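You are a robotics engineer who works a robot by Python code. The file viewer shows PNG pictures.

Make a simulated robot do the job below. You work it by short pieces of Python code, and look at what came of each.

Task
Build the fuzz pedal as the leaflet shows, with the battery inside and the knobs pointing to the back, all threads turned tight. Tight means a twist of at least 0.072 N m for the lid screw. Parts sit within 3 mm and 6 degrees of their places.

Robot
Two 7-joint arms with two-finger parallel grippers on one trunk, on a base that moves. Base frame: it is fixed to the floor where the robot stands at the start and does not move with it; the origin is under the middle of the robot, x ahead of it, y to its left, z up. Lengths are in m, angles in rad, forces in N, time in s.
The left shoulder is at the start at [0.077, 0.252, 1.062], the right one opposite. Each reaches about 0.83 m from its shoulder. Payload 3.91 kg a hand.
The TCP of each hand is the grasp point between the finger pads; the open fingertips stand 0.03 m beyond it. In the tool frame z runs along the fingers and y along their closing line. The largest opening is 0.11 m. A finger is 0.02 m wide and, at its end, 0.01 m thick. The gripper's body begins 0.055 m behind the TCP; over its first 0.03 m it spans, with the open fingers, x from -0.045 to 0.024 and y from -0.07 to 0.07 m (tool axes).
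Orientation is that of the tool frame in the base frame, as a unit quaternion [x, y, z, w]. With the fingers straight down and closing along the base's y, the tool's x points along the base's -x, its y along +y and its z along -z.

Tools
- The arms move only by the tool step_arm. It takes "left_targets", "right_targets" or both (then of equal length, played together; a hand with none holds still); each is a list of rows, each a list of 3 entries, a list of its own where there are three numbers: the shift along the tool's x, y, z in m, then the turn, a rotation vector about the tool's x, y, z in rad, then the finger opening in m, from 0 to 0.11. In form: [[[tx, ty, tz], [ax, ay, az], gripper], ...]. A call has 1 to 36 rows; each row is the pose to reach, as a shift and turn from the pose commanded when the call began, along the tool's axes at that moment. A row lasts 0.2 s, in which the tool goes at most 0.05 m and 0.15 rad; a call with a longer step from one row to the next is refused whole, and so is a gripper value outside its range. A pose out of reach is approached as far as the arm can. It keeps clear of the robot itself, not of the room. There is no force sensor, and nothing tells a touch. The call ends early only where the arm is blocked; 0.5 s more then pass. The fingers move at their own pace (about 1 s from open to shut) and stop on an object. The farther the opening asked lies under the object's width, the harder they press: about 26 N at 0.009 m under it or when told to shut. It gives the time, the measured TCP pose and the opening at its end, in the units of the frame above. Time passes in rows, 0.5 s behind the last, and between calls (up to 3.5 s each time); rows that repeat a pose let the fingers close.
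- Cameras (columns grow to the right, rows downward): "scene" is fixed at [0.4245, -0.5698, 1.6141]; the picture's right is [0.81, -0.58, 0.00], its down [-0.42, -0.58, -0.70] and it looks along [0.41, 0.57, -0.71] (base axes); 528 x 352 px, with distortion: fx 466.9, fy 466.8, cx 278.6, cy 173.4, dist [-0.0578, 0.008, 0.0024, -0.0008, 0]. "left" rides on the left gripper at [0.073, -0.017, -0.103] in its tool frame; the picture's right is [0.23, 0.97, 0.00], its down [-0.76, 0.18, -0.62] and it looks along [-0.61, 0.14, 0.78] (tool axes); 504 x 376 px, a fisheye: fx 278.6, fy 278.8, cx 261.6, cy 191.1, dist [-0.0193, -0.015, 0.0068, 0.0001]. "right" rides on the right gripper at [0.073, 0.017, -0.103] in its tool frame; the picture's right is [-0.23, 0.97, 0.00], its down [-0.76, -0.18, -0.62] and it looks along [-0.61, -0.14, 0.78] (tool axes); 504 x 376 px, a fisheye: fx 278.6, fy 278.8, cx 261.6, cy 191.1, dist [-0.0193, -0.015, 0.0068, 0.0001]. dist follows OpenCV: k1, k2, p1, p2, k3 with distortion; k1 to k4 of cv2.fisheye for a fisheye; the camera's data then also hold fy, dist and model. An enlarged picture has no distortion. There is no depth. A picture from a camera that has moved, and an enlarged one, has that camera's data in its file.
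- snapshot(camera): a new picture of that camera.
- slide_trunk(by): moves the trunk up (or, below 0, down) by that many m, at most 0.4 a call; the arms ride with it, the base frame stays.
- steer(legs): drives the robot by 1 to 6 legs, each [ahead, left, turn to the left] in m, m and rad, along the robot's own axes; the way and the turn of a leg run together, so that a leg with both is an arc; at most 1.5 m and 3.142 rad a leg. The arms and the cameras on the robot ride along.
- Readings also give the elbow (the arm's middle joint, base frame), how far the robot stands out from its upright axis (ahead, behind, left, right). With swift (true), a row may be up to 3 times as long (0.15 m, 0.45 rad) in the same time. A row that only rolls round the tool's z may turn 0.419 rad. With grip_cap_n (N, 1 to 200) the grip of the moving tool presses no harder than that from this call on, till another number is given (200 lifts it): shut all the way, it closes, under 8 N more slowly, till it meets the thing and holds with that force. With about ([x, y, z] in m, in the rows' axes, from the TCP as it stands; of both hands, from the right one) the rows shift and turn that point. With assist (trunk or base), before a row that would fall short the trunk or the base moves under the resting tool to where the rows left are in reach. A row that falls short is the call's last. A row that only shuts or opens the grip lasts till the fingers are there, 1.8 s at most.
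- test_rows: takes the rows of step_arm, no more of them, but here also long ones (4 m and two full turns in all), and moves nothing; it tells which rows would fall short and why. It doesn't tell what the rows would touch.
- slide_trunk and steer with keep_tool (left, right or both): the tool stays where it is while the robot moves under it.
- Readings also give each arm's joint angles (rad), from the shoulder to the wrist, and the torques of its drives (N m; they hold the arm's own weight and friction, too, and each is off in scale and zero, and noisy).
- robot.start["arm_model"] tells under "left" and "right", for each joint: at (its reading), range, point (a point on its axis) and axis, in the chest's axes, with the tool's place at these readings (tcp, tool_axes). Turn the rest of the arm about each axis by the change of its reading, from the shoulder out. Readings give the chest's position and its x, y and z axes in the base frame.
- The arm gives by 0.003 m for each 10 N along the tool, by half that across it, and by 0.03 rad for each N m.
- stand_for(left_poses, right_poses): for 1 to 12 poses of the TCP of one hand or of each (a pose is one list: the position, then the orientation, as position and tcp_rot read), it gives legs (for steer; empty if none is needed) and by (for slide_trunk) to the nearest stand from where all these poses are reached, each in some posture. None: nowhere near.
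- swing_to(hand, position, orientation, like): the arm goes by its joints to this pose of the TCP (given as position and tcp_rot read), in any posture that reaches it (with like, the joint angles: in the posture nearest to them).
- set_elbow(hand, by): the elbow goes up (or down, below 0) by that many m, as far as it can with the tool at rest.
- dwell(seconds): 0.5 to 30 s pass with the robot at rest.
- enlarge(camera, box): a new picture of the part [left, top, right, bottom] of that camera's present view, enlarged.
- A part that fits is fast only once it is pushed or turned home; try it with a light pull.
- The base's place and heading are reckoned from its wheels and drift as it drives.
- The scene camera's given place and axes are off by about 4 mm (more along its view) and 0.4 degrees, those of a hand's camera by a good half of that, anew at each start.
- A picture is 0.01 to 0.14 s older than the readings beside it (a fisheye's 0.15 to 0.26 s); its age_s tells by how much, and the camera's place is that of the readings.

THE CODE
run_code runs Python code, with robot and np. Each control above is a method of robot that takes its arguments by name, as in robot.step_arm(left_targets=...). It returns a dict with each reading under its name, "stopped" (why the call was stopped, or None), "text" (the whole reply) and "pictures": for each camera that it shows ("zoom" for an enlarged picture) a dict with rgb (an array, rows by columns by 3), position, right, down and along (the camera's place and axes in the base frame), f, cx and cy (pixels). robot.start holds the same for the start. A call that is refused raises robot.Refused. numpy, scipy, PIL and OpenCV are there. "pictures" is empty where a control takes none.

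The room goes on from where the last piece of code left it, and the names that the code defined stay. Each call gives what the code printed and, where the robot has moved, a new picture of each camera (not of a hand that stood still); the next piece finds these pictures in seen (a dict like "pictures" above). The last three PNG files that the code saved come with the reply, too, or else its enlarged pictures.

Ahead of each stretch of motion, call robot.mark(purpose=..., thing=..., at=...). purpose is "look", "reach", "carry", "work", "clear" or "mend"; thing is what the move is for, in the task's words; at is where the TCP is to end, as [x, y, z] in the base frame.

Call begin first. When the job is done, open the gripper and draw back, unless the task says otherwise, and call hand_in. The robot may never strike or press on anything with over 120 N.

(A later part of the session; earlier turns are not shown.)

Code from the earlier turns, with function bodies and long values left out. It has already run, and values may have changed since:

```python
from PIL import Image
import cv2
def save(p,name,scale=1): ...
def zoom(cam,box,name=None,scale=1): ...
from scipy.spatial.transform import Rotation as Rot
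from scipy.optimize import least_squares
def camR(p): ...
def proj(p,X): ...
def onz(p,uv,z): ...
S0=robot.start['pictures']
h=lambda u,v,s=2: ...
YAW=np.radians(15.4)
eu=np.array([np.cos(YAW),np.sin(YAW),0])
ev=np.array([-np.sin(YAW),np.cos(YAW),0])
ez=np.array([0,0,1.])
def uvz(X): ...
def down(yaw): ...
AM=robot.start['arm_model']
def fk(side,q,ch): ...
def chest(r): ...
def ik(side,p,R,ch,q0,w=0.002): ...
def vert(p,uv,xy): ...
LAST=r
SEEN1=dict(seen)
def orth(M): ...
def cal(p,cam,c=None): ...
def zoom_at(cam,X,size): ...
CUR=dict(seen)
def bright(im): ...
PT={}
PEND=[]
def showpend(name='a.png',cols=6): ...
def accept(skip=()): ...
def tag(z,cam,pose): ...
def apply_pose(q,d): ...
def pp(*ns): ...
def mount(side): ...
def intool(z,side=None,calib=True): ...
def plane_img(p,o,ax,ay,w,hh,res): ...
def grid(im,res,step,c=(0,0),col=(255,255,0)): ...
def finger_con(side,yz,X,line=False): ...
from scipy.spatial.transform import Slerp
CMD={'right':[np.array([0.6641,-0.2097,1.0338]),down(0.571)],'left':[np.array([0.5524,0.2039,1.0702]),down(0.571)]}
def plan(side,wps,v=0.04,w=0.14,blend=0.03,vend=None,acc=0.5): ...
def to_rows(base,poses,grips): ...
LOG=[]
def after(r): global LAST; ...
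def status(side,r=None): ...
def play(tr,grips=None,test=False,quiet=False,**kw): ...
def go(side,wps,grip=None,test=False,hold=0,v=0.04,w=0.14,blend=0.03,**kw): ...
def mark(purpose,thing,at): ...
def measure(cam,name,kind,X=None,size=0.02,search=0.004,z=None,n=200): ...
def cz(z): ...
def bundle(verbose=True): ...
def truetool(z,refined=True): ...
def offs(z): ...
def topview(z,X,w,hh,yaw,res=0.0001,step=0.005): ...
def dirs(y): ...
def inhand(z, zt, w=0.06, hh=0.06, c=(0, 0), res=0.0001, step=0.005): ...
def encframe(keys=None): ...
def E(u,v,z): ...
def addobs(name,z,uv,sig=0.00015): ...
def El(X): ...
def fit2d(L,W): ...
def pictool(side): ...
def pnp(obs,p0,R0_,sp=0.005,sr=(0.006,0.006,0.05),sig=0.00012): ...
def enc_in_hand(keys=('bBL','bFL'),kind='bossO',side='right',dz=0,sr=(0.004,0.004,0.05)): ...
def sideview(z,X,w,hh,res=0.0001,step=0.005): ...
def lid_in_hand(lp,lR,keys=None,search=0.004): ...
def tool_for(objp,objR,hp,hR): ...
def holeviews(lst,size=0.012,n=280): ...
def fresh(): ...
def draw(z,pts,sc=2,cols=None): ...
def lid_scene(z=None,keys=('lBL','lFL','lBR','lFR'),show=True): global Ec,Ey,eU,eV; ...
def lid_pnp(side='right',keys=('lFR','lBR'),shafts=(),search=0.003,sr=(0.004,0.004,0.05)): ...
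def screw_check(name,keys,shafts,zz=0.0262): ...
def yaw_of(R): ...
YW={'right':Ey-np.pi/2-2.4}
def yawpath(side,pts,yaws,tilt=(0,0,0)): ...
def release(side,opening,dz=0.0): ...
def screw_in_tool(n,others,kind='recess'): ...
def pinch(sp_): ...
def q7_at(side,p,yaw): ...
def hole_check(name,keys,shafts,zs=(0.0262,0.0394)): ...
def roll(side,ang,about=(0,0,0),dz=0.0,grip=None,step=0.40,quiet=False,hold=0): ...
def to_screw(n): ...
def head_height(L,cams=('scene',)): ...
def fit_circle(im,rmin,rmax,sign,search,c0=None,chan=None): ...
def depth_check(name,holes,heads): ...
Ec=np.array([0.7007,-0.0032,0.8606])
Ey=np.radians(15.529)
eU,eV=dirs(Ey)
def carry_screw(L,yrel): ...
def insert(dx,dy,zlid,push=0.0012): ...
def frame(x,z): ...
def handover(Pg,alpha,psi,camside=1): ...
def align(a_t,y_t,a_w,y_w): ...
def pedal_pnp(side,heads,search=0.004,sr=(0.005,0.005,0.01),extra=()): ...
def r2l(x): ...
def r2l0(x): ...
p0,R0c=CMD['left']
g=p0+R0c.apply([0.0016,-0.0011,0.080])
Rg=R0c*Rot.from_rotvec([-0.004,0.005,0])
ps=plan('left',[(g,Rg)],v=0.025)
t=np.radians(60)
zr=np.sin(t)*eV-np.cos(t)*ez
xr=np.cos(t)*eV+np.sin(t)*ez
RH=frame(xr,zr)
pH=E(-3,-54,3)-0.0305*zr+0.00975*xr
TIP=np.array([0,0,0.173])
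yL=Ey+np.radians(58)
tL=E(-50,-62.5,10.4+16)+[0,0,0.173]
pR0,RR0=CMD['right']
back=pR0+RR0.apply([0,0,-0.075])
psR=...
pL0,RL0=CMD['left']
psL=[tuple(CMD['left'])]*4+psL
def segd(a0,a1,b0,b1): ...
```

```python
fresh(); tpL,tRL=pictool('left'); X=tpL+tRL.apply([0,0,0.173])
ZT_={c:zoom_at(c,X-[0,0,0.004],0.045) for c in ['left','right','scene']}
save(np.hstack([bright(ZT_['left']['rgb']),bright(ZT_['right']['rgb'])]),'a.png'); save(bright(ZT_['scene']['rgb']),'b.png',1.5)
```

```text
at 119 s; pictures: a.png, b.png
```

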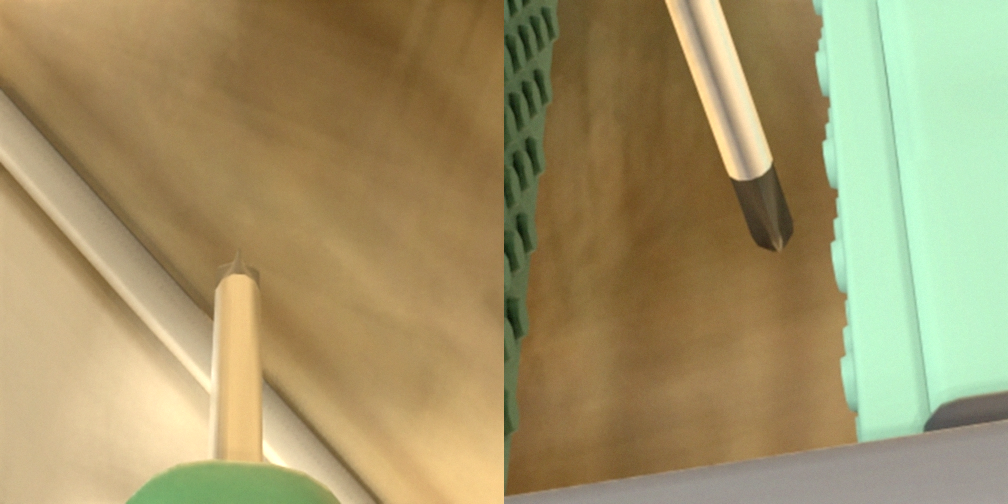

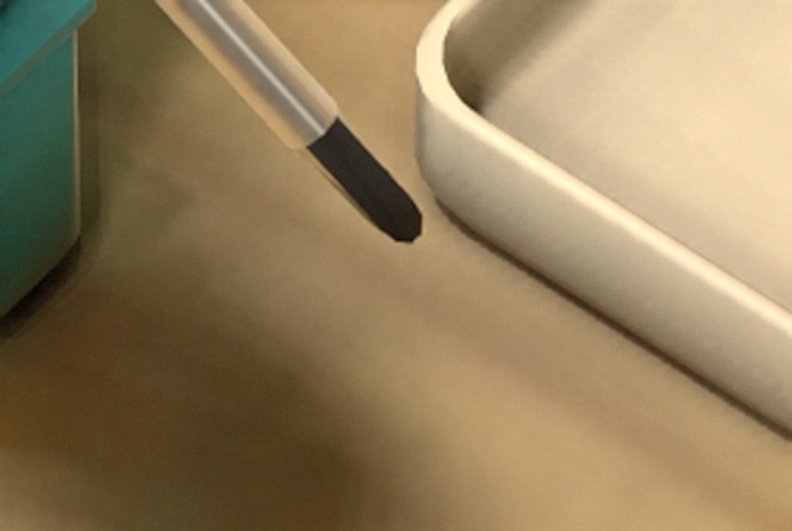

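```python
print(LAST['text'])
save(bright(zoom('scene',[380,180,528,352])['rgb']),'a.png',2)
save(np.hstack([bright(CUR['left']['rgb']),bright(CUR['right']['rgb'])]),'b.png',1.5)
for i in range(3,9): print(i,uvz(psR[i][0]),np.degrees((psR[i][1]*psR[i-1][1].inv()).magnitude()).round(1))
print(uvz(LAST['right_position']))
```

```text
time_s: 118.8
left_position: [0.6866, -0.0524, 1.0707]
left_tcp_rot: [-0.263, 0.894, -0.35, 0.092]
left_grip_width: 0.029
left_joint angles: [2.253, 0.417, -1.232, 1.897, -1.29, 1.159, -1.606]
left_joint torques: [12.7, -1.1, 11.61, 0.21, 0.04, -0.82, 0.29]
left_elbow: [0.432, 0.2767, 1.1068]
right_position: [0.7538, -0.148, 1.0728]
right_tcp_rot: [0.486, 0.782, 0.212, -0.329]
right_grip_width: 0.0222
right_joint angles: [1.97, 1.042, -0.876, 2.103, -1.086, 1.321, -0.33]
right_joint torques: [14.22, 0.68, 6.01, -2.68, 0.18, -1.14, 0.07]
right_elbow: [0.8074, -0.537, 1.0492]
left joints allow a turn about the tool's z of: [1.396, -5.061]
right joints allow a turn about the tool's z of: [3.491, -2.793]
trunk travel left (down, up): [-0.322, 0.192]
robot x, y, heading: [0.3013, -0.2391, 0.569]
stands out: [0.483, 0.312, 0.429, 0.606]
chest position: [0.3513, -0.2038, 1.0699]
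chest axes: [[0.7104, 0.4562, -0.5359], [-0.5403, 0.8415, 0.0001], [0.451, 0.2895, 0.8443]]
stopped in row 7 (right hand): the arm was blocked; the commanded pose is now the measured one
3 [ 0.6778 -0.3375  1.0937] 2.0
4 [ 0.6796 -0.3493  1.0721] 4.1
5 [ 0.6813 -0.3602  1.0501] 4.0
6 [ 0.6829 -0.3711  1.028 ] 4.0
7 [ 0.6842 -0.3794  1.005 ] 4.0
8 [ 0.6827 -0.3673  0.9845] 2.0
[ 0.6874 -0.3429  1.0728]
at 119 s; pictures: a.png, b.png
```

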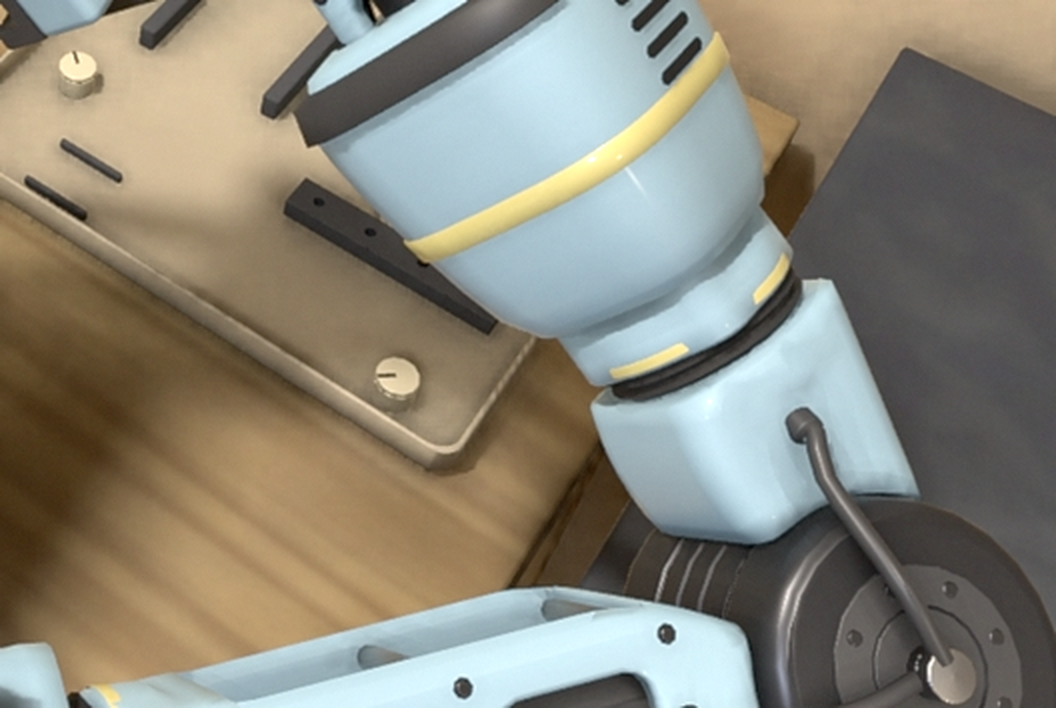

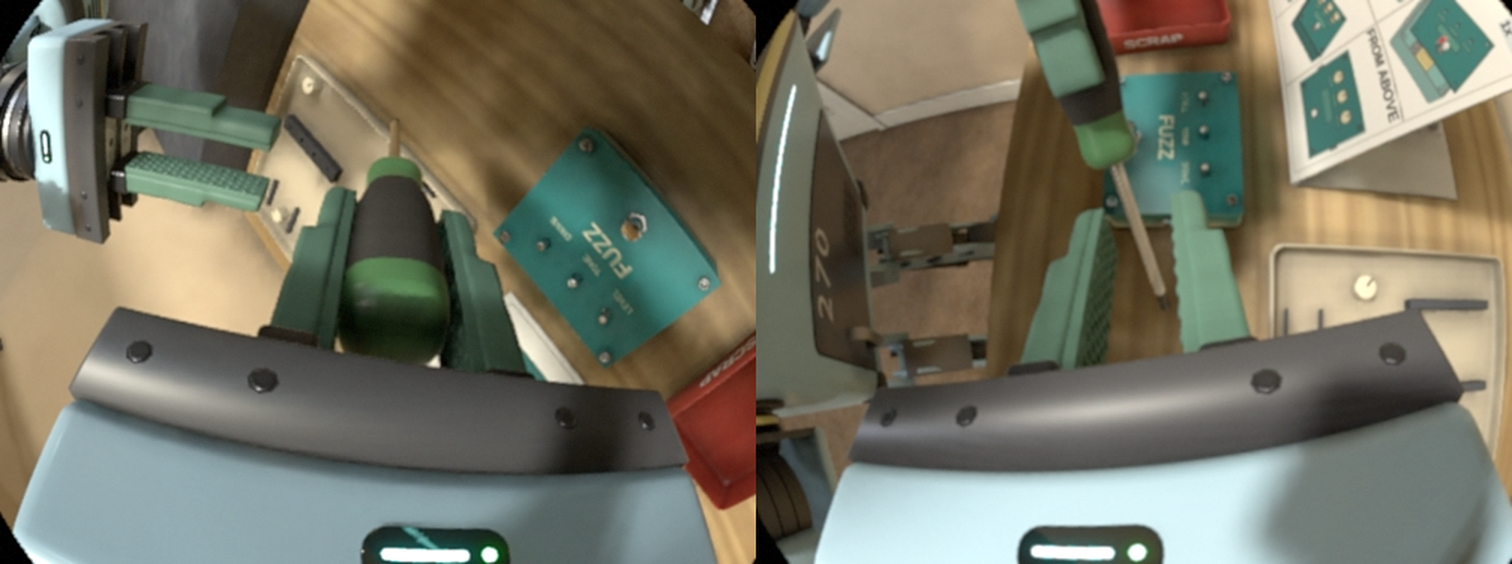

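```python
ch=chest(LAST); qR=np.array(LAST['right_joint angles']); p,Rm,pts,axs=fk('right',qR,ch)
print('elbow',pts[3],LAST['right_elbow'],'axis',axs[3],uvz(axs[3]))
sc=cal(CUR['scene'],'scene'); im=cv2.copyMakeBorder(cv2.resize(bright(CUR['scene']['rgb']),None,fx=2,fy=2),0,120,0,120,cv2.BORDER_CONSTANT)
a4=axs[3]*np.sign(axs[3][2]); e1=np.cross(a4,[1,0,0]); e1/=np.linalg.norm(e1); e2=np.cross(a4,e1)
for s in [0.06,0.03,0,-0.04,-0.08,-0.12]:
    c=pts[3]+s*a4; ring=[c+0.05*(np.cos(t)*e1+np.sin(t)*e2) for t in np.linspace(0,6.283,40)]
    cv2.polylines(im,[np.round((proj(sc,ring)+0.5)*2*16).astype(np.int32)],False,(255,255,0) if s==0 else (255,0,255),1,cv2.LINE_AA,4)
save(im[380:,760:],'a.png',2)
# cabinet: far-left top corner (scene) and front-left top corner (right hand, after the drive)
print('far corner by v',[ (z,uvz(onz(sc,(524,192),z)).round(3)) for z in (0.89,0.91,0.93,0.95)])
r1=cal(SEEN1['right'],'right'); print('front corner',[(z,uvz(onz(r1,(35,141),z)).round(3)) for z in (0.89,0.91,0.93,0.95)])
print('edge in scene',[(z,uvz(onz(sc,(430,350),z)).round(3)) for z in (0.89,0.93)])
save(bright(SEEN1['right']['rgb'][:330,:170]),'b.png',3)
q=qR.copy()
for i in range(4,9):
    q,e,er=ik('right',psR[i][0],psR[i][1],ch,q); print(i,q.round(2),uvz(fk('right',q,ch)[2][3]).round(3))
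```

```text
elbow [ 0.8092 -0.5369  1.047 ] [0.8074, -0.537, 1.0492] axis [-0.1771 -0.4977  0.8491] [-0.3029 -0.4328  0.8491]
far corner by v [(0.89, array([ 1.088, -0.668,  0.89 ])), (0.91, array([ 1.065, -0.668,  0.91 ])), (0.93, array([ 1.042, -0.668,  0.93 ])), (0.95, array([ 1.019, -0.668,  0.95 ]))]
front corner [(0.89, array([ 0.644, -0.666,  0.89 ])), (0.91, array([ 0.633, -0.643,  0.91 ])), (0.93, array([ 0.622, -0.619,  0.93 ])), (0.95, array([ 0.611, -0.596,  0.95 ]))]
edge in scene [(0.89, array([ 0.651, -0.664,  0.89 ])), (0.93, array([ 0.629, -0.664,  0.93 ]))]
4 [ 1.97  1.06 -0.87  2.13 -1.07  1.33 -0.33] [ 0.633 -0.739  1.048]
5 [ 1.87  1.16 -0.86  2.19 -1.07  1.21 -0.38] [ 0.61  -0.763  1.038]
6 [ 1.78  1.26 -0.86  2.24 -1.06  1.08 -0.44] [ 0.584 -0.785  1.034]
7 [ 1.69  1.35 -0.88  2.28 -1.05  0.95 -0.52] [ 0.561 -0.802  1.035]
8 [ 1.64  1.34 -0.92  2.31 -1.12  0.85 -0.5 ] [ 0.562 -0.801  1.028]
at 119 s; pictures: a.png, b.png
```

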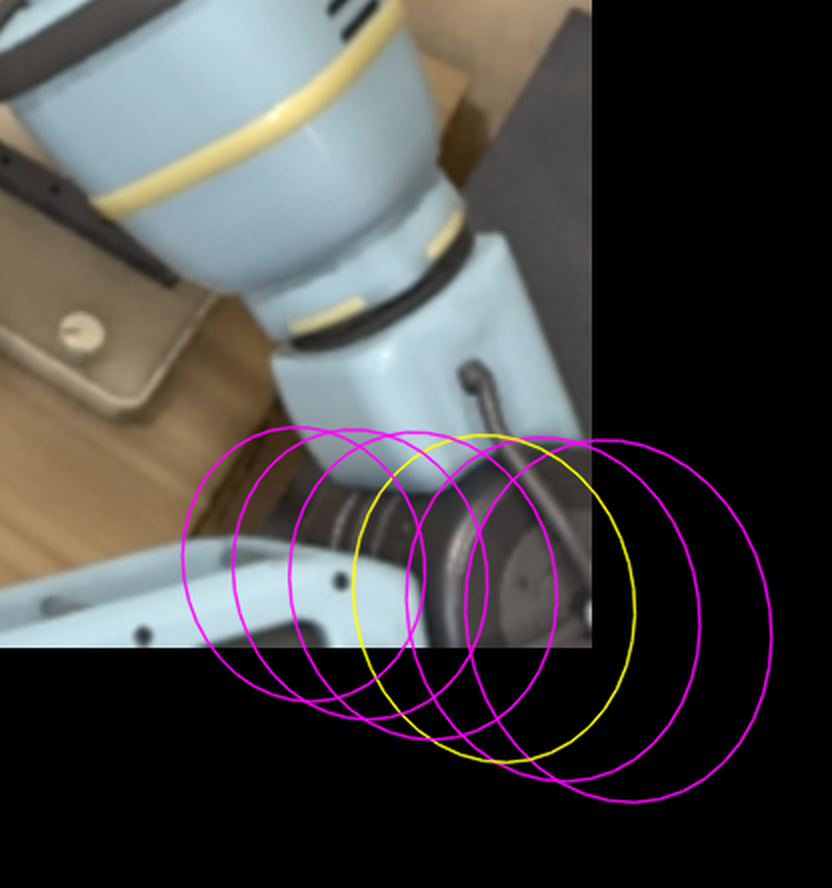

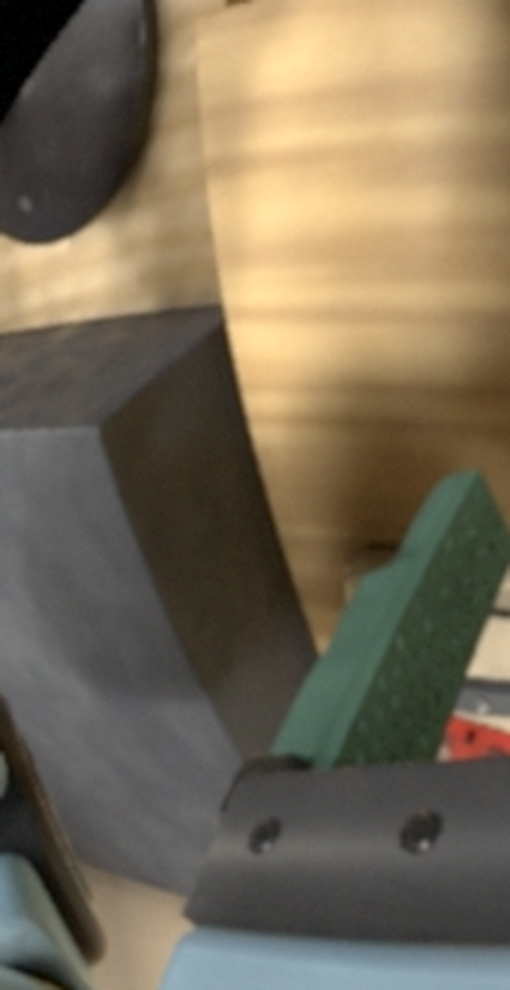

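```python
import os,glob
fs=sorted(glob.glob('*'),key=os.path.getmtime); print(len(fs)); print([f for f in fs if 'zoom' not in f][:140])
f=[f for f in fs if 'right' in f][1]; print(f,Image.open(f).info)
for c in ['left','right','scene']:
    for P_ in [(0.5,-0.85,1.0),(0.45,-0.85,0.78)]:
        X=P_[0]*eu+P_[1]*ev+P_[2]*ez; cc=(X-CUR[c]['position'])@camR(CUR[c]); print(c,P_,np.degrees(np.arccos(cc[2]/np.linalg.norm(cc))).round(),proj(CUR[c],X).round())
```

```text
6
['now.json', 'printed.txt', 'c.png', 'pics', 'a.png', 'b.png']
Traceback (most recent call last):
  File "code111", line 4, in <module>
    f=[f for f in fs if 'right' in f][1]; print(f,Image.open(f).info)
      ~~~~~~~~~~~~~~~~~~~~~~~~~~~~~~~^^^
IndexError: list index out of range
at 119 s; pictures: none, as the robot has not moved
```

```python
fs=sorted(glob.glob('pics/*')); print(len(fs)); rs=[f for f in fs if 'right' in f]; print(len(rs),rs[:6],rs[-3:])
print(Image.open(rs[1]).info)
for c in ['left','right','scene']:
    for P_ in [(0.5,-0.85,1.0),(0.45,-0.85,0.78)]:
        X=P_[0]*eu+P_[1]*ev+P_[2]*ez; cc=(X-CUR[c]['position'])@camR(CUR[c]); print(c,P_,np.degrees(np.arccos(cc[2]/np.linalg.norm(cc))).round(),proj(CUR[c],X).round())
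```

```text
1160
164 ['pics/000_right.json', 'pics/000_right.png', 'pics/001_right.json', 'pics/001_right.png', 'pics/024_right.json', 'pics/024_right.png'] ['pics/549_right.png', 'pics/552_right.json', 'pics/552_right.png']
{}
left (0.5, -0.85, 1.0) 71.0 [ 121. -110.]
left (0.45, -0.85, 0.78) 64.0 [ 216. -106.]
right (0.5, -0.85, 1.0) 73.0 [143. 508.]
right (0.45, -0.85, 0.78) 55.0 [168. 436.]
scene (0.5, -0.85, 1.0) 45.0 [551. 522.]
scene (0.45, -0.85, 0.78) 45.0 [471. 580.]
at 119 s; pictures: none, as the robot has not moved
```

```python
import json
def loadpic(f):
    j=json.load(open(f)); p={k:(np.array(v) if isinstance(v,list) else v) for k,v in j.items()}; p['rgb']=np.array(Image.open(f[:-5]+'.png').convert('RGB')); return p
print(json.load(open('pics/024_right.json')))
X=0.5*eu-0.85*ev+0.95*ez; sel=[]; last=None
for f in sorted(glob.glob('pics/*_right.json')+glob.glob('pics/*_left.json')):
    p=loadpic(f)
    if 'model' not in p: p.update({k:S0['right'][k] for k in ['model','dist','fy']})
    cc=(X-p['position'])@camR(p); uv=proj(p,X)
    if cc[2]>0 and -10<uv[0]<514 and -10<uv[1]<386 and (uv[0]<70 or uv[1]<230 or uv[0]>475):
        if last is None or np.linalg.norm(p['position']-last)>0.02: sel.append((f,uv.round(),uvz(p['position']).round(2))); last=p['position']
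for s in sel: print(s)
```

```text
{'position': [0.2487, -0.1563, 1.1358], 'right': [0.2274, 0.9738, 0.0014], 'down': [0.7607, -0.1786, 0.6241], 'along': [0.6081, -0.1408, -0.7813], 'f': 278.6, 'cx': 261.6, 'cy': 191.1, 'fy': 278.8, 'dist': [-0.0193, -0.015, 0.0068, 0.0001], 'model': 'fisheye', 'age_s': 0.216}
at 119 s; pictures: none, as the robot has not moved
```

```python
ims=[]; last=None; names=[]
for f in sorted(glob.glob('pics/*_right.json')):
    p=loadpic(f)
    if last is not None and np.linalg.norm(p['position']-last)<0.03: continue
    last=p['position']; names.append((f[5:8],uvz(p['position']).round(2).tolist(),proj(p,0.42*eu-0.85*ev+0.76*ez).round().tolist(),proj(p,X).round().tolist()))
for n in names: print(n)
```

```text
('000', [0.2, -0.22, 1.14], [87.0, 251.0], [87.0, 330.0])
('046', [0.51, -0.38, 1.14], [1.0, 2.0], [-76.0, 81.0])
('070', [0.85, -0.32, 1.04], [122.0, 305.0], [132.0, 380.0])
('089', [0.85, -0.32, 0.96], [112.0, 331.0], [125.0, 411.0])
('100', [0.63, -0.26, 1.01], [223.0, 534.0], [265.0, 464.0])
('113', [0.63, -0.26, 0.98], [218.0, 518.0], [259.0, 446.0])
('129', [0.95, -0.46, 1.03], [152.0, 316.0], [161.0, 390.0])
('143', [0.95, -0.46, 0.96], [146.0, 341.0], [158.0, 421.0])
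('152', [0.72, -0.12, 1.0], [217.0, 355.0], [242.0, 418.0])
('181', [0.93, -0.3, 1.01], [127.0, 326.0], [137.0, 395.0])
('192', [0.93, -0.3, 0.98], [124.0, 337.0], [136.0, 408.0])
('201', [0.93, -0.3, 1.01], [126.0, 325.0], [137.0, 395.0])
('211', [0.66, -0.12, 1.02], [239.0, 348.0], [267.0, 411.0])
('262', [0.87, -0.39, 0.99], [119.0, 318.0], [129.0, 400.0])
('294', [0.64, -0.18, 1.02], [236.0, 341.0], [267.0, 409.0])
('333', [0.66, -0.32, 1.0], [-43.0, 465.0], [14.0, 398.0])
('363', [0.78, -0.47, 0.98], [-68.0, -60.0], [608.0, 322.0])
('391', [0.68, -0.19, 1.01], [327.0, 521.0], [359.0, 452.0])
('410', [0.73, -0.2, 1.0], [80.0, 491.0], [120.0, 435.0])
('422', [0.78, -0.51, 0.98], [-60.0, -76.0], [596.0, 333.0])
('438', [0.6, -0.2, 1.01], [257.0, 529.0], [294.0, 461.0])
('481', [0.78, -0.54, 0.98], [-49.0, -92.0], [586.0, 345.0])
('499', [0.69, -0.32, 1.01], [288.0, 539.0], [328.0, 462.0])
('513', [0.74, -0.33, 1.0], [20.0, 484.0], [68.0, 420.0])
('519', [0.81, -0.32, 1.0], [157.0, 327.0], [176.0, 405.0])
('525', [0.81, -0.33, 0.96], [147.0, 340.0], [167.0, 422.0])
('532', [0.69, -0.29, 1.17], [158.0, 424.0], [156.0, 489.0])
('549', [0.71, -0.36, 1.2], [159.0, 428.0], [155.0, 491.0])
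at 119 s; pictures: none, as the robot has not moved
```

```python
def crop(f,box,s): 
    im=loadpic('pics/%s.json'%f)['rgb'][box[1]:box[3],box[0]:box[2]]; return cv2.resize(bright(im),None,fx=s,fy=s,interpolation=cv2.INTER_CUBIC)
save(np.hstack([crop('000_right',(20,190,140,330),5),crop('046_right',(0,0,120,140),5)]),'a.png')
save(np.hstack([crop(f,(0,200,100,360),3.5) for f in ['070_right','129_right','143_right','262_right']]),'b.png')
print([f for f in sorted(glob.glob('pics/*_left.png'))][-8:])
```

```text
['pics/524_left.png', 'pics/528_left.png', 'pics/532_left.png', 'pics/534_left.png', 'pics/544_left.png', 'pics/546_left.png', 'pics/549_left.png', 'pics/551_left.png']
at 119 s; pictures: a.png, b.png
```

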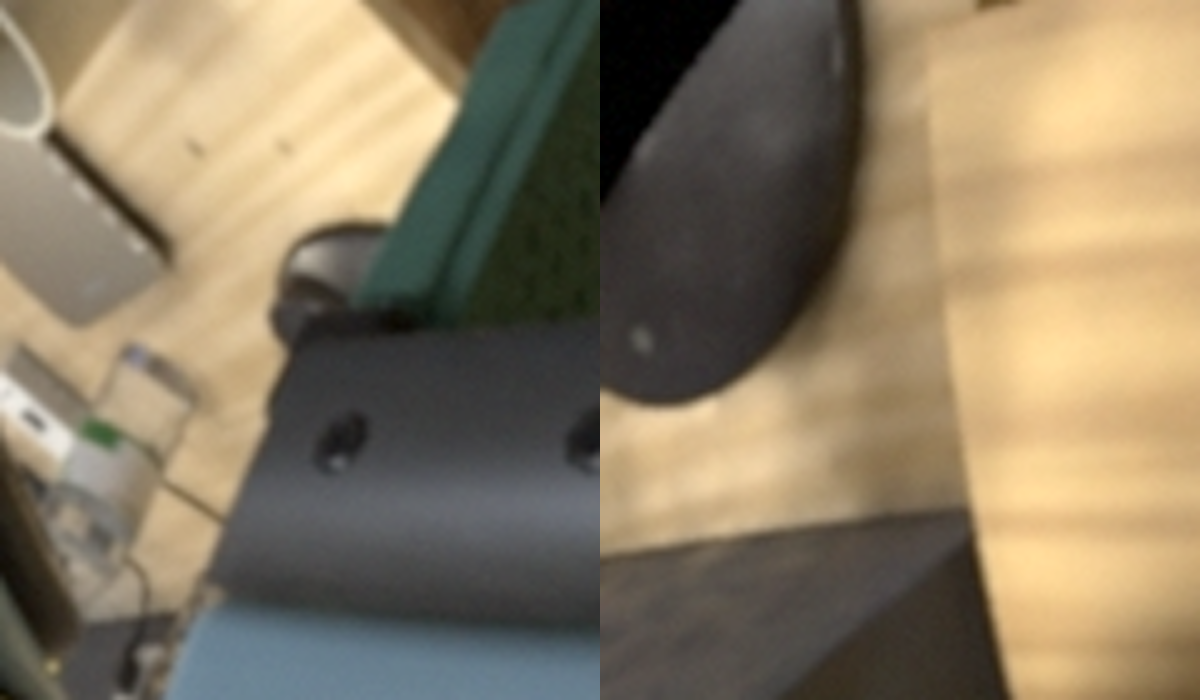

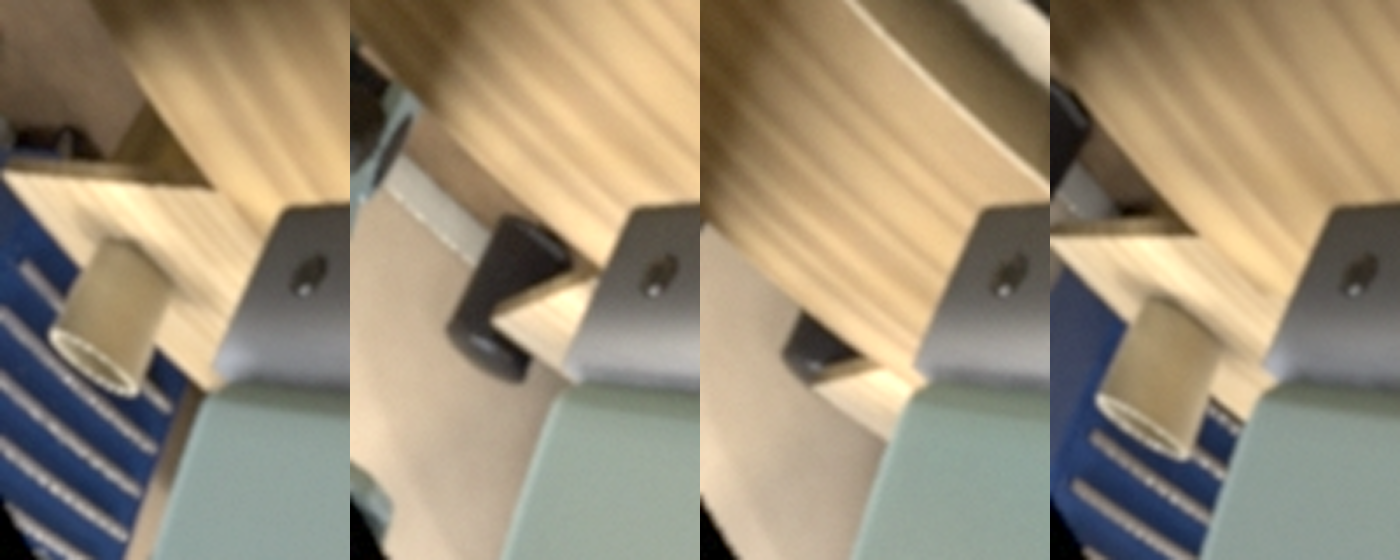

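```python
p0_=cal(loadpic('pics/000_right.json'),'right'); p1_=cal(loadpic('pics/046_right.json'),'right')
print('disc in 000',[(z,uvz(onz(p0_,uv,z)).round(3).tolist()) for z in (0.75,) for uv in [(76,250),(92,235),(97,235)]])
for z in (0.75,0.85,0.95,1.02): print(z,[uvz(onz(p1_,uv,z))[:2].round(3).tolist() for uv in [(12,81),(35,68),(52,35),(51,3),(0,78)]])
im=cv2.resize(bright(p0_['rgb'][180:376,0:180]),None,fx=5,fy=5,interpolation=cv2.INTER_CUBIC)
for z,col in [(0.75,(255,0,0)),(0.85,(255,255,0)),(0.95,(0,255,0)),(1.02,(0,255,255))]:
    pts=[onz(p1_,uv,z) for uv in [(0,78),(12,81),(25,77),(35,68),(46,53),(52,35),(51,3)]]
    uv=(proj(p0_,pts)-[0,180]+0.5)*5; cv2.polylines(im,[np.round(uv).astype(np.int32)],False,col,2)
save(im,'a.png')
zz=zoom('left',[60,0,300,120],'b.png',1.6)
```

```text
disc in 000 [(0.75, [0.409, -0.903, 0.75]), (0.75, [0.393, -0.787, 0.75]), (0.75, [0.399, -0.772, 0.75])]
0.75 [[0.585, -0.853], [0.572, -0.775], [0.521, -0.721], [0.464, -0.72], [0.572, -0.894]]
0.85 [[0.566, -0.731], [0.556, -0.674], [0.518, -0.634], [0.475, -0.632], [0.556, -0.762]]
0.95 [[0.546, -0.609], [0.539, -0.572], [0.515, -0.546], [0.487, -0.545], [0.539, -0.629]]
1.02 [[0.532, -0.524], [0.528, -0.5], [0.513, -0.484], [0.495, -0.483], [0.528, -0.536]]
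at 119 s; pictures: a.png, b.png
```

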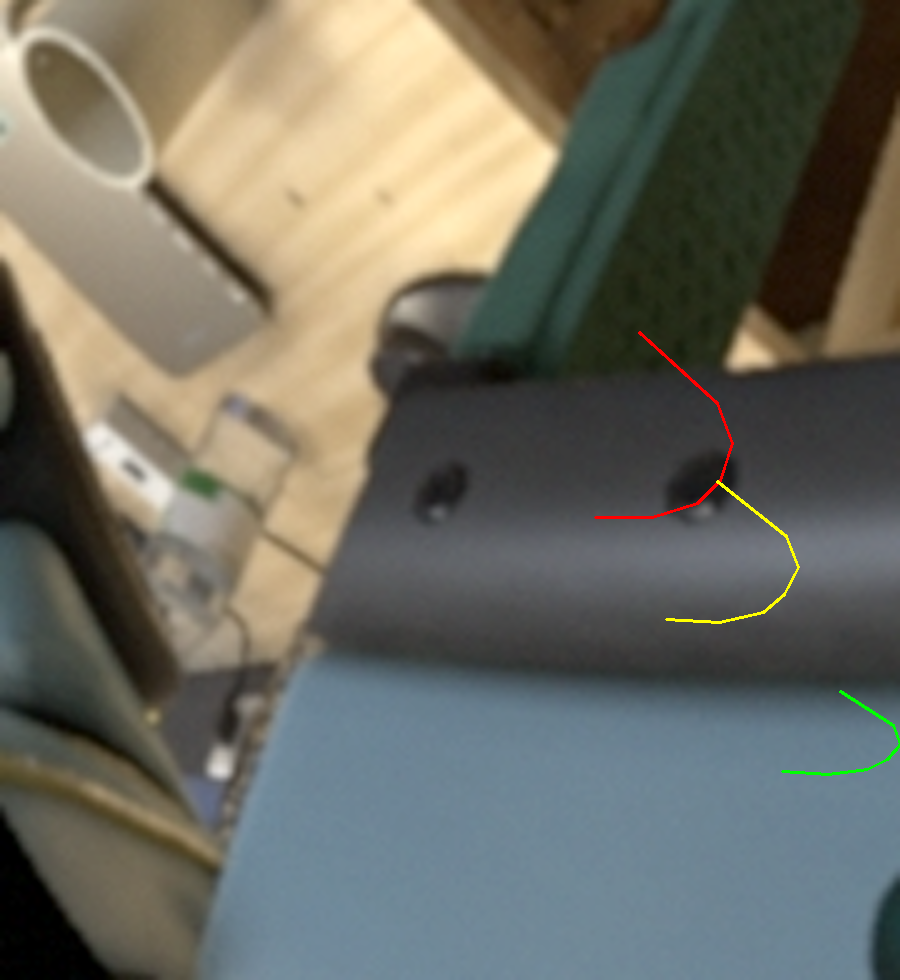

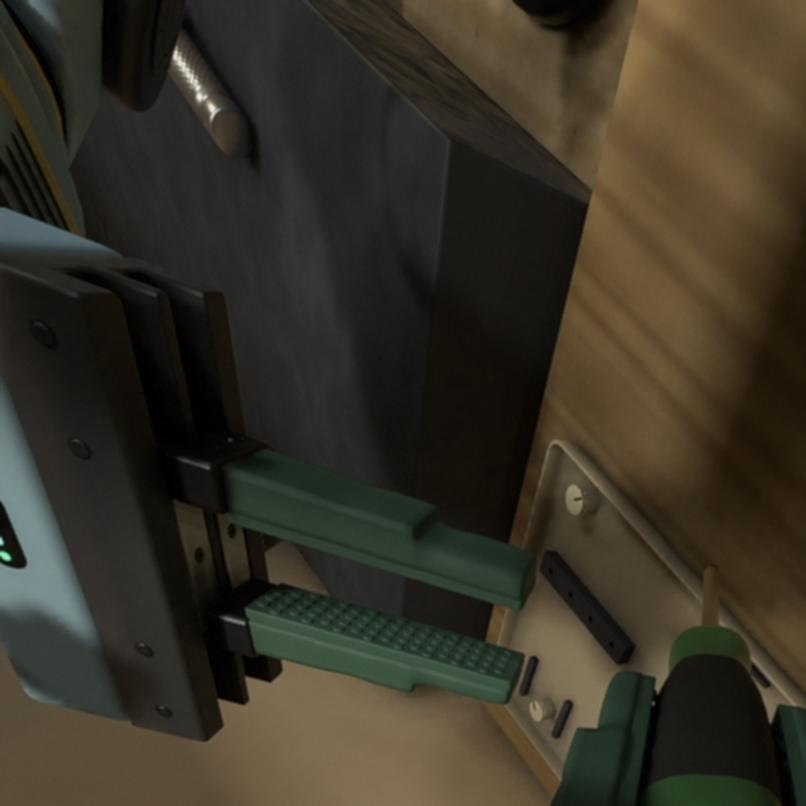

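```python
z1=zoom('left',[70,0,330,12]); z2=zoom('left',[20,0,200,30])
save(bright(z1['rgb']),'a.png',2); save(bright(z2['rgb']),'b.png',2)
for z in (z1,z2): print(z['f'],z['cx'],z['cy'],proj(z,[pts_ for pts_ in [0.5*eu-0.8*ev+0.78*ez,0.5*eu-0.8*ev+1.0*ez,np.array(LAST['right_elbow'])]])*2)
```

```text
358.6 393.8 587.4 [[ 595.2763  -54.1787]
 [ -47.8293 -708.8534]
 [ -42.7945   43.098 ]]
267.1 572.6 572.6 [[1001.9494  229.8062]
 [ 522.938  -257.8224]
 [ 526.6881  302.2619]]
at 119 s; pictures: a.png, b.png
```

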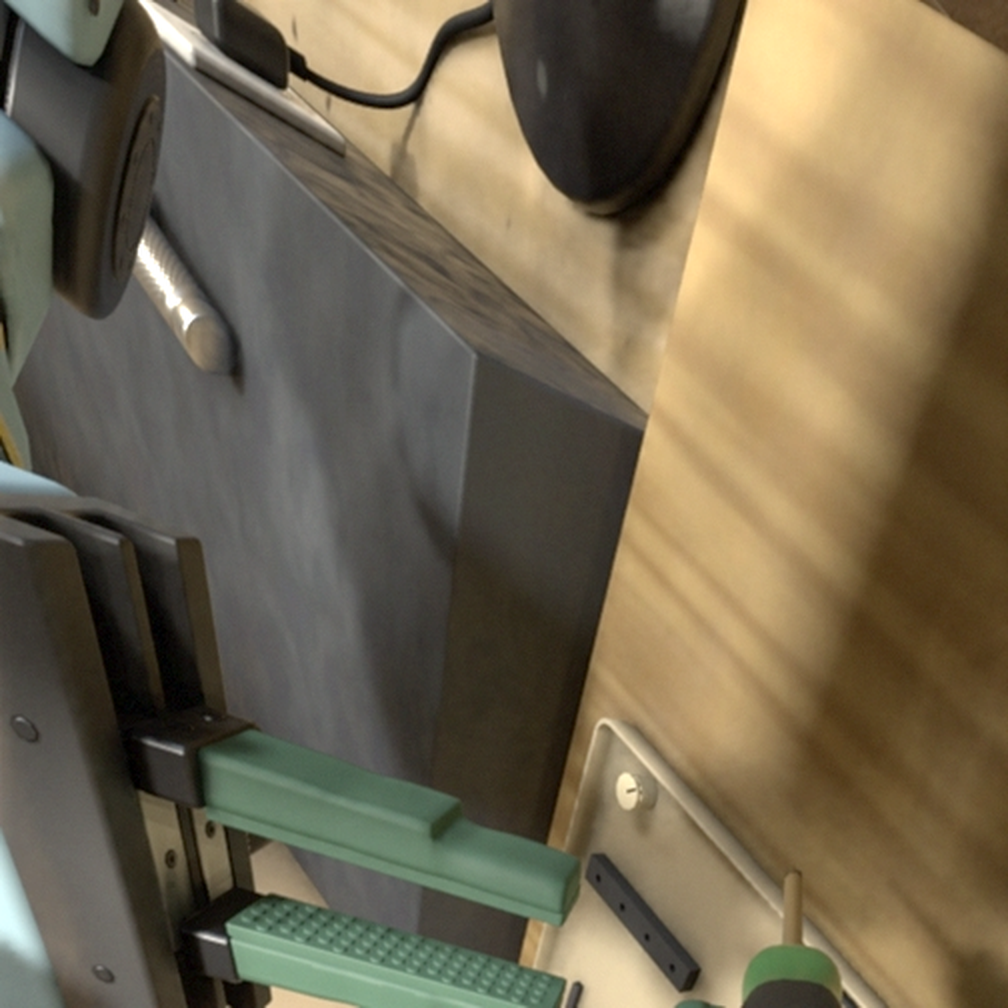

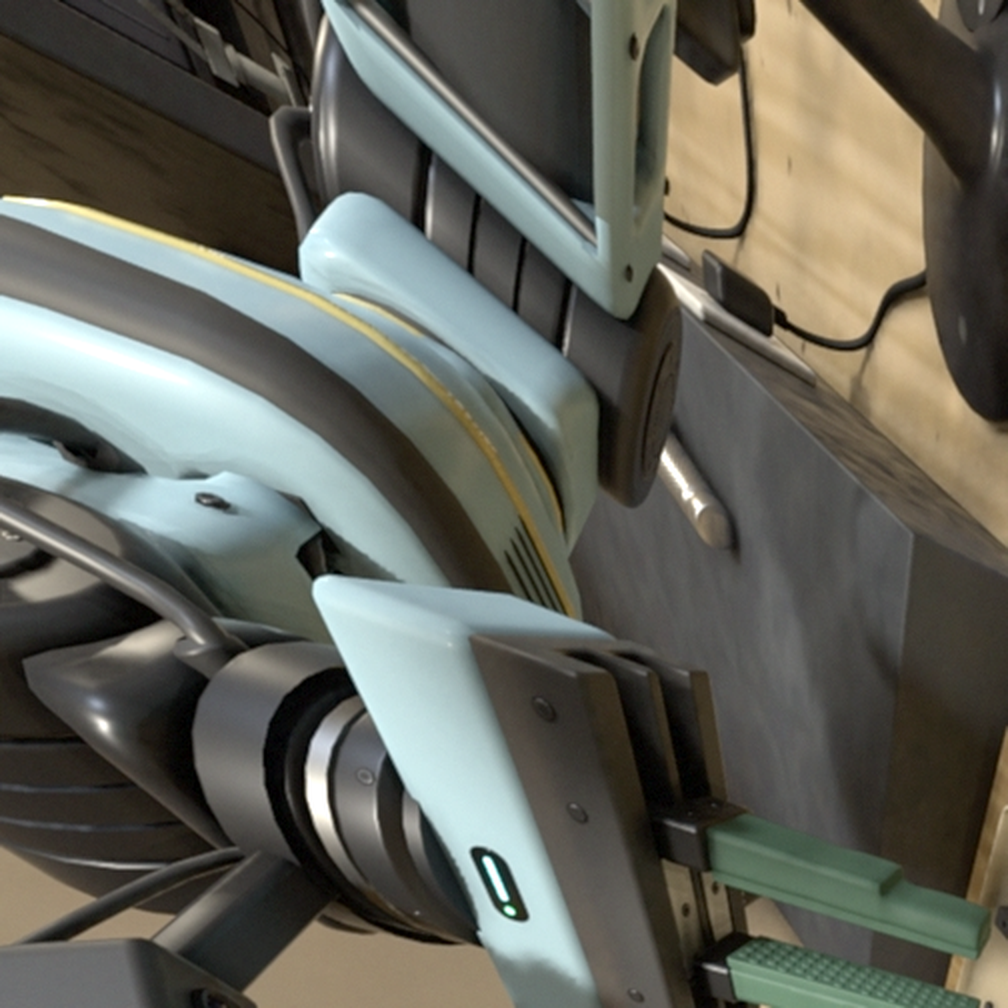

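```python
tag(z1,'left',-1); tag(z2,'left',-1); c1,c2=cal(z1,'left'),cal(z2,'left')
im=cv2.resize(bright(z1['rgb']),None,fx=1.5,fy=1.5)
for z,col in [(0.75,(255,0,0)),(0.77,(255,255,0))]:
    pts=[onz(p1_,uv,z) for uv in [(0,78),(12,81),(25,77),(35,68),(46,53),(52,35),(51,3)]]
    cv2.polylines(im,[np.round((proj(c1,pts)+0.5)*1.5).astype(np.int32)],False,col,1)
save(im[:350],'a.png')
b0=onz(c2,h(965,150),0.785); print('pole foot',uvz(b0))
X2=vert(c2,h(835,3),b0); print('pole up',uvz(X2),'miss',np.linalg.norm(X2[:2]-b0[:2]))
q=qR.copy()
for i in range(4,9):
    q,e,er=ik('right',psR[i][0],psR[i][1],ch,q); pts=fk('right',q,ch)[2]
    print(i,round(segd(pts[1],pts[3],b0,b0+[0,0,0.5]),3),uvz(pts[3]).round(3))
pts=fk('right',qR,ch)[2]; print('now',segd(pts[1],pts[3],b0,b0+[0,0,0.5]),uvz(pts[1]))
for s,p_,R_,rp,rr,q_,tq in LOG:
    if s=='right' and q_[1]>1.07: pts=fk('right',np.array(q_),ch)[2]; print(q_,round(segd(pts[1],pts[3],b0,b0+[0,0,0.5]),3),tq[:3])
```

```text
pole foot [ 0.4831 -0.8464  0.785 ]
pole up [ 0.4813 -0.8462  0.8662] miss 0.0018273416758681636
4 0.179 [ 0.633 -0.739  1.048]
5 0.149 [ 0.61  -0.763  1.038]
6 0.117 [ 0.584 -0.785  1.034]
7 0.089 [ 0.561 -0.802  1.035]
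8 0.091 [ 0.562 -0.801  1.028]
now 0.18537299282989197 [ 0.3756 -0.5254  1.0592]
[2.002, 1.079, -1.381, 1.649, -1.623, 1.649, -2.264] 0.179 [15.01, 3.67, 7.28]
[1.976, 1.086, -1.388, 1.658, -1.639, 1.621, -2.265] 0.177 [15.05, 3.29, 7.45]
[1.97, 1.138, -1.353, 1.646, -1.634, 1.653, -2.327] 0.162 [14.56, 4.89, 7.16]
[1.939, 1.141, -1.36, 1.651, -1.648, 1.618, -2.327] 0.16 [14.43, 4.83, 7.14]
at 119 s; pictures: a.png
```

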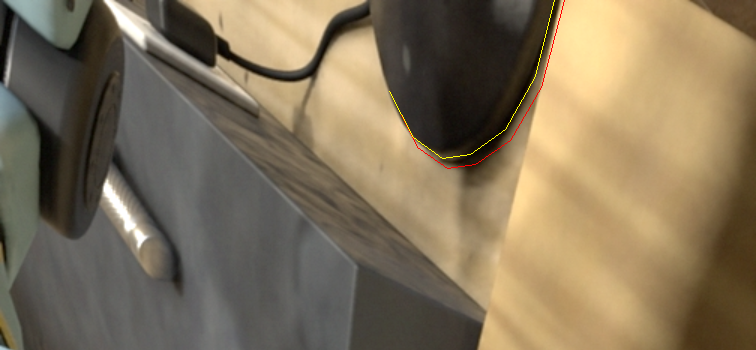

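```python
POLE=b0.copy()
fresh()
epL,eRL=pedal_pnp('left',['lFR','lBL','lFL','lBR']); epR,eRR=pedal_pnp('right',['lFR','lBL','lBR'])
showpend('b.png',7); PEND.clear()
ER=Rot.from_euler('z',Ey)
def to_left(z):
    c=z['cam']
    if c=='left': return intool(z)
    if c=='right': q=intool(z); R=eRL*eRR.inv(); t=epL-R.apply(epR)
    else: q=cal(z,'scene'); R=eRL*ER.inv(); t=epL-R.apply(Ec)
    q=dict(q); q['position']=R.apply(q['position'])+t
    for k in ['right','down','along']: q[k]=R.apply(q[k])
    return q
ZT2={c:zoom_at(c,X_,0.03) for c,X_ in [(c,pictool('left')[0]+pictool('left')[1].apply([0,0,0.165])) for c in ['left','right','scene']]}
ims=[]
for c in ['left','right','scene']:
    q=to_left(ZT2[c]); d=np.array([0,0,0.165])-q['position']; print(c,'view dir in left tool',(d/np.linalg.norm(d)).round(3)); d[2]=0; d/=np.linalg.norm(d); rt=np.cross([0,0,1.],d); print('  right =',rt.round(3))
    ims.append(grid(bright(plane_img(q,[0,0,0.160],rt,[0,0,1],0.016,0.04,0.00005)),0.00005,0.002,(0,0.160)))
save(np.hstack(ims),'a.png')
```

```text
pnp res mm [0.1  0.01 0.06 0.1 ] dx [ 1.4  0.4 -0.8 -2.2  5.5  2. ] sd [0.1 0.2 0.2 2.9 2.4 2.1]
pnp res mm [0.04 0.05 0.06] dx [-0.5  1.7  0.2 -1.  -4.4  8.7] sd [0.2 0.1 0.4 3.2 3.3 2.6]
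left view dir in left tool [-0.265  0.065  0.962]
  right = [-0.237 -0.972  0.   ]
right view dir in left tool [0.067 0.756 0.651]
  right = [-0.996  0.088  0.   ]
scene view dir in left tool [-0.601  0.682  0.416]
  right = [-0.75  -0.661  0.   ]
at 119 s; pictures: b.png, a.png
```

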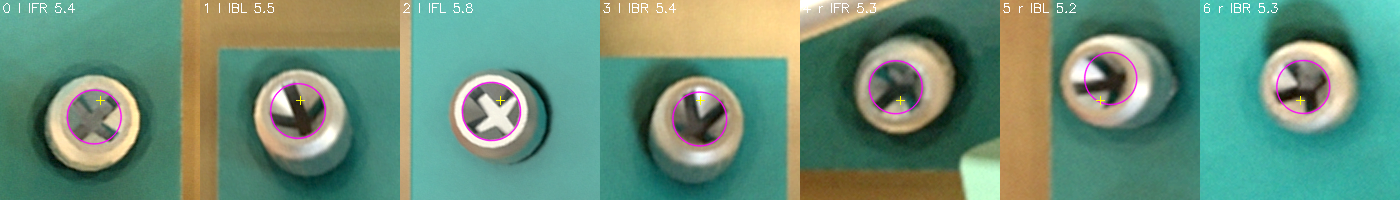

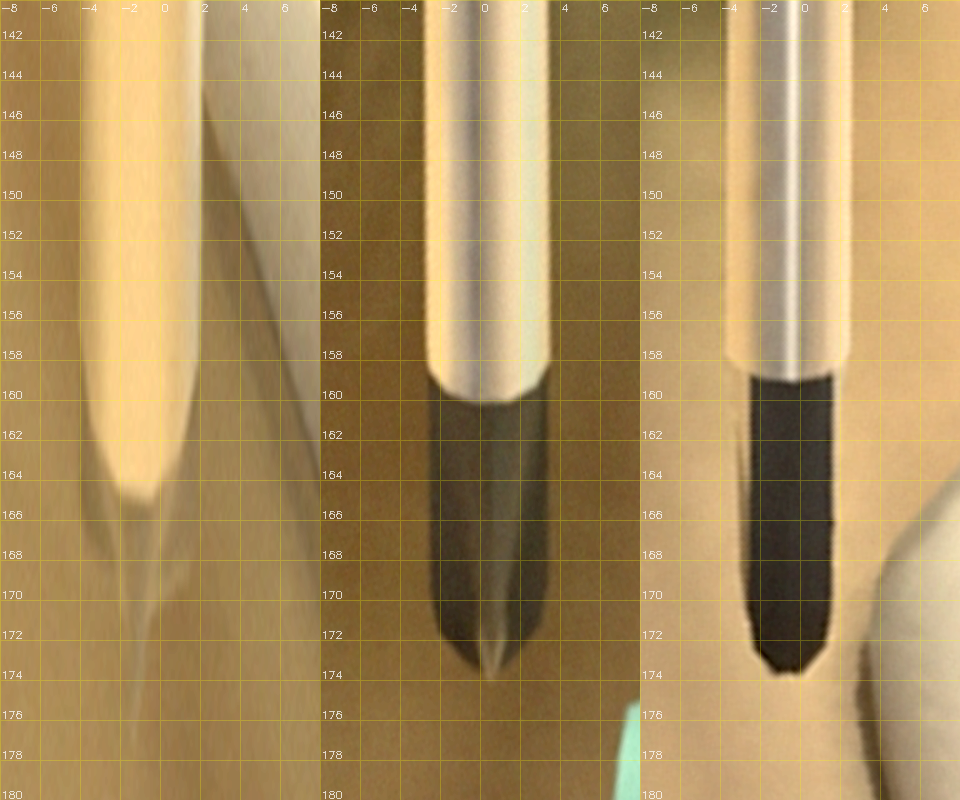

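```python
TIP=np.array([-0.0003,0.0012,0.1735])
def ik_e(side,p,R,ch,q0,ze):
    rg=np.array(AM[side]['range']); Rm=R.as_matrix()
    def f(q):
        pp_,RR_,pts,_=fk(side,q,ch); return np.r_[pp_-p,0.3*Rot.from_matrix(RR_@Rm.T).as_rotvec(),0.1*(pts[3][2]-ze),0.0005*(q-q0)]
    s=least_squares(f,np.clip(q0,rg[:,0]+1e-3,rg[:,1]-1e-3),bounds=(rg[:,0],rg[:,1])); pts=fk(side,s.x,ch)[2]
    return s.x,np.linalg.norm(s.fun[:3]),pts
ch=chest(LAST)
for dv,dth in [(0.06,0),(0.08,0),(0.07,-4)]:
    Rz=Rot.from_euler('z',np.radians(dth)); b=np.array([0.3013,-0.2391,0]); c2_=(b+dv*ev+Rz.apply(ch[0]-b),Rz.as_matrix()@ch[1]); print('shift',dv,dth)
    for nme,p,R in [('hold',pH,RH),('back',back,RR0),('knobC',PT['kC']+[0,0,0.02],down(YAW-1.0)),('knobB',PT['kB']+[0,0,0.05],down(YAW-1.0))]:
        for ze in (1.0,1.06):
            q,e,pts=ik_e('right',p,R,c2_,qR,ze); print('  ',nme,ze,q.round(2),round(e,4),uvz(pts[3]).round(3),'pole',round(segd(pts[1],pts[3],POLE,POLE+[0,0,0.5]),3))
    for L in [(50,-62.5),(-50,-62.5)]:
        q,e,pts=ik_e('left',E(*L,195),down(Ey),c2_,np.array(LAST['left_joint angles']),1.13); print('   L',L,q.round(2),round(e,4))
```

```text
shift 0.06 0
   hold 1.0 [ 1.6   1.25 -1.26  2.33 -1.46  0.53 -0.43] 0.0 [ 0.58  -0.723  1.   ] pole 0.157
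   hold 1.06 [ 2.22  1.24 -1.95  2.33 -1.3   0.33 -0.53] 0.0 [ 0.595 -0.718  1.06 ] pole 0.17
   back 1.0 [ 1.76  0.84 -0.37  2.05 -1.1   1.8  -0.22] 0.0 [ 0.661 -0.629  1.   ] pole 0.277
   back 1.06 [ 2.02  1.08 -0.78  2.05 -0.95  1.55 -0.38] 0.0 [ 0.629 -0.684  1.06 ] pole 0.219
   knobC 1.0 [ 1.29  1.32 -0.62  1.93 -1.71  1.75 -1.34] 0.0 [ 0.551 -0.744  1.   ] pole 0.123
   knobC 1.06 [ 2.16  1.41 -1.63  1.93 -1.58  1.54 -1.32] 0.0 [ 0.551 -0.75   1.06 ] pole 0.118
   knobB 1.0 [ 1.84  0.67 -0.69  0.85 -2.23  1.89 -1.88] 0.0 [ 0.688 -0.569  1.001] pole 0.328
   knobB 1.06 [ 2.13  0.79 -1.46  0.85 -1.64  1.64 -1.78] 0.0 [ 0.684 -0.595  1.06 ] pole 0.31
   L (50, -62.5) [ 2.33 -0.34 -1.16  0.96 -1.62  1.96 -2.12] 0.0
   L (-50, -62.5) [ 2.32 -0.18 -1.18  1.47 -1.41  1.94 -1.72] 0.0
shift 0.08 0
   hold 1.0 [ 1.47  1.31 -1.13  2.34 -1.36  0.56 -0.54] 0.0 [ 0.561 -0.717  1.   ] pole 0.152
   hold 1.06 [ 2.25  1.31 -1.98  2.34 -1.17  0.36 -0.68] 0.0 [ 0.577 -0.712  1.059] pole 0.164
   back 1.0 [ 1.73  0.9  -0.33  2.05 -1.06  1.81 -0.26] 0.0 [ 0.65  -0.626  1.   ] pole 0.276
   back 1.06 [ 2.01  1.14 -0.76  2.05 -0.92  1.56 -0.42] 0.0 [ 0.615 -0.678  1.06 ] pole 0.214
   knobC 1.0 [ 1.16  1.34 -0.49  1.91 -1.71  1.75 -1.4 ] 0.0 [ 0.54 -0.73  1.  ] pole 0.129
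   knobC 1.06 [ 2.17  1.45 -1.63  1.91 -1.58  1.54 -1.38] 0.0 [ 0.54  -0.737  1.059] pole 0.124
   knobB 1.0 [ 1.83  0.69 -0.65  0.83 -2.26  1.89 -1.92] 0.0 [ 0.686 -0.556  1.001] pole 0.342
   knobB 1.06 [ 2.13  0.81 -1.46  0.83 -1.65  1.64 -1.82] 0.0 [ 0.681 -0.582  1.06 ] pole 0.322
   L (50, -62.5) [ 2.34 -0.4  -1.15  0.88 -1.64  1.95 -2.14] 0.0001
   L (-50, -62.5) [ 2.33 -0.24 -1.17  1.41 -1.43  1.94 -1.72] 0.0
shift 0.07 -4
   hold 1.0 [ 1.71  1.17 -1.36  2.28 -1.39  0.54 -0.5 ] 0.0 [ 0.569 -0.719  1.   ] pole 0.153
   hold 1.06 [ 2.2   1.16 -1.92  2.28 -1.19  0.34 -0.63] 0.0 [ 0.583 -0.714  1.06 ] pole 0.166
   back 1.0 [ 1.79  0.77 -0.41  2.   -1.12  1.82 -0.27] 0.0 [ 0.648 -0.625  1.   ] pole 0.273
   back 1.06 [ 2.04  0.99 -0.81  2.   -0.97  1.56 -0.42] 0.0 [ 0.617 -0.679  1.06 ] pole 0.214
   knobC 1.0 [ 1.52  1.24 -0.85  1.86 -1.72  1.75 -1.37] 0.0 [ 0.545 -0.737  1.   ] pole 0.126
   knobC 1.06 [ 2.15  1.31 -1.62  1.86 -1.58  1.54 -1.35] 0.0 [ 0.545 -0.744  1.06 ] pole 0.12
   knobB 1.0 [ 1.86  0.46 -0.42  0.69 -2.57  1.91 -2.03] 0.0 [ 0.683 -0.531  1.002] pole 0.349
   knobB 1.06 [ 2.13  0.64 -1.43  0.69 -1.68  1.65 -1.87] 0.0 [ 0.678 -0.569  1.06 ] pole 0.324
   L (50, -62.5) [ 2.33 -0.25 -1.18  1.04 -1.58  1.96 -2.04] 0.0
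   L (-50, -62.5) [ 2.32 -0.13 -1.18  1.52 -1.4   1.94 -1.65] 0.0
at 119 s; pictures: none, as the robot has not moved
```

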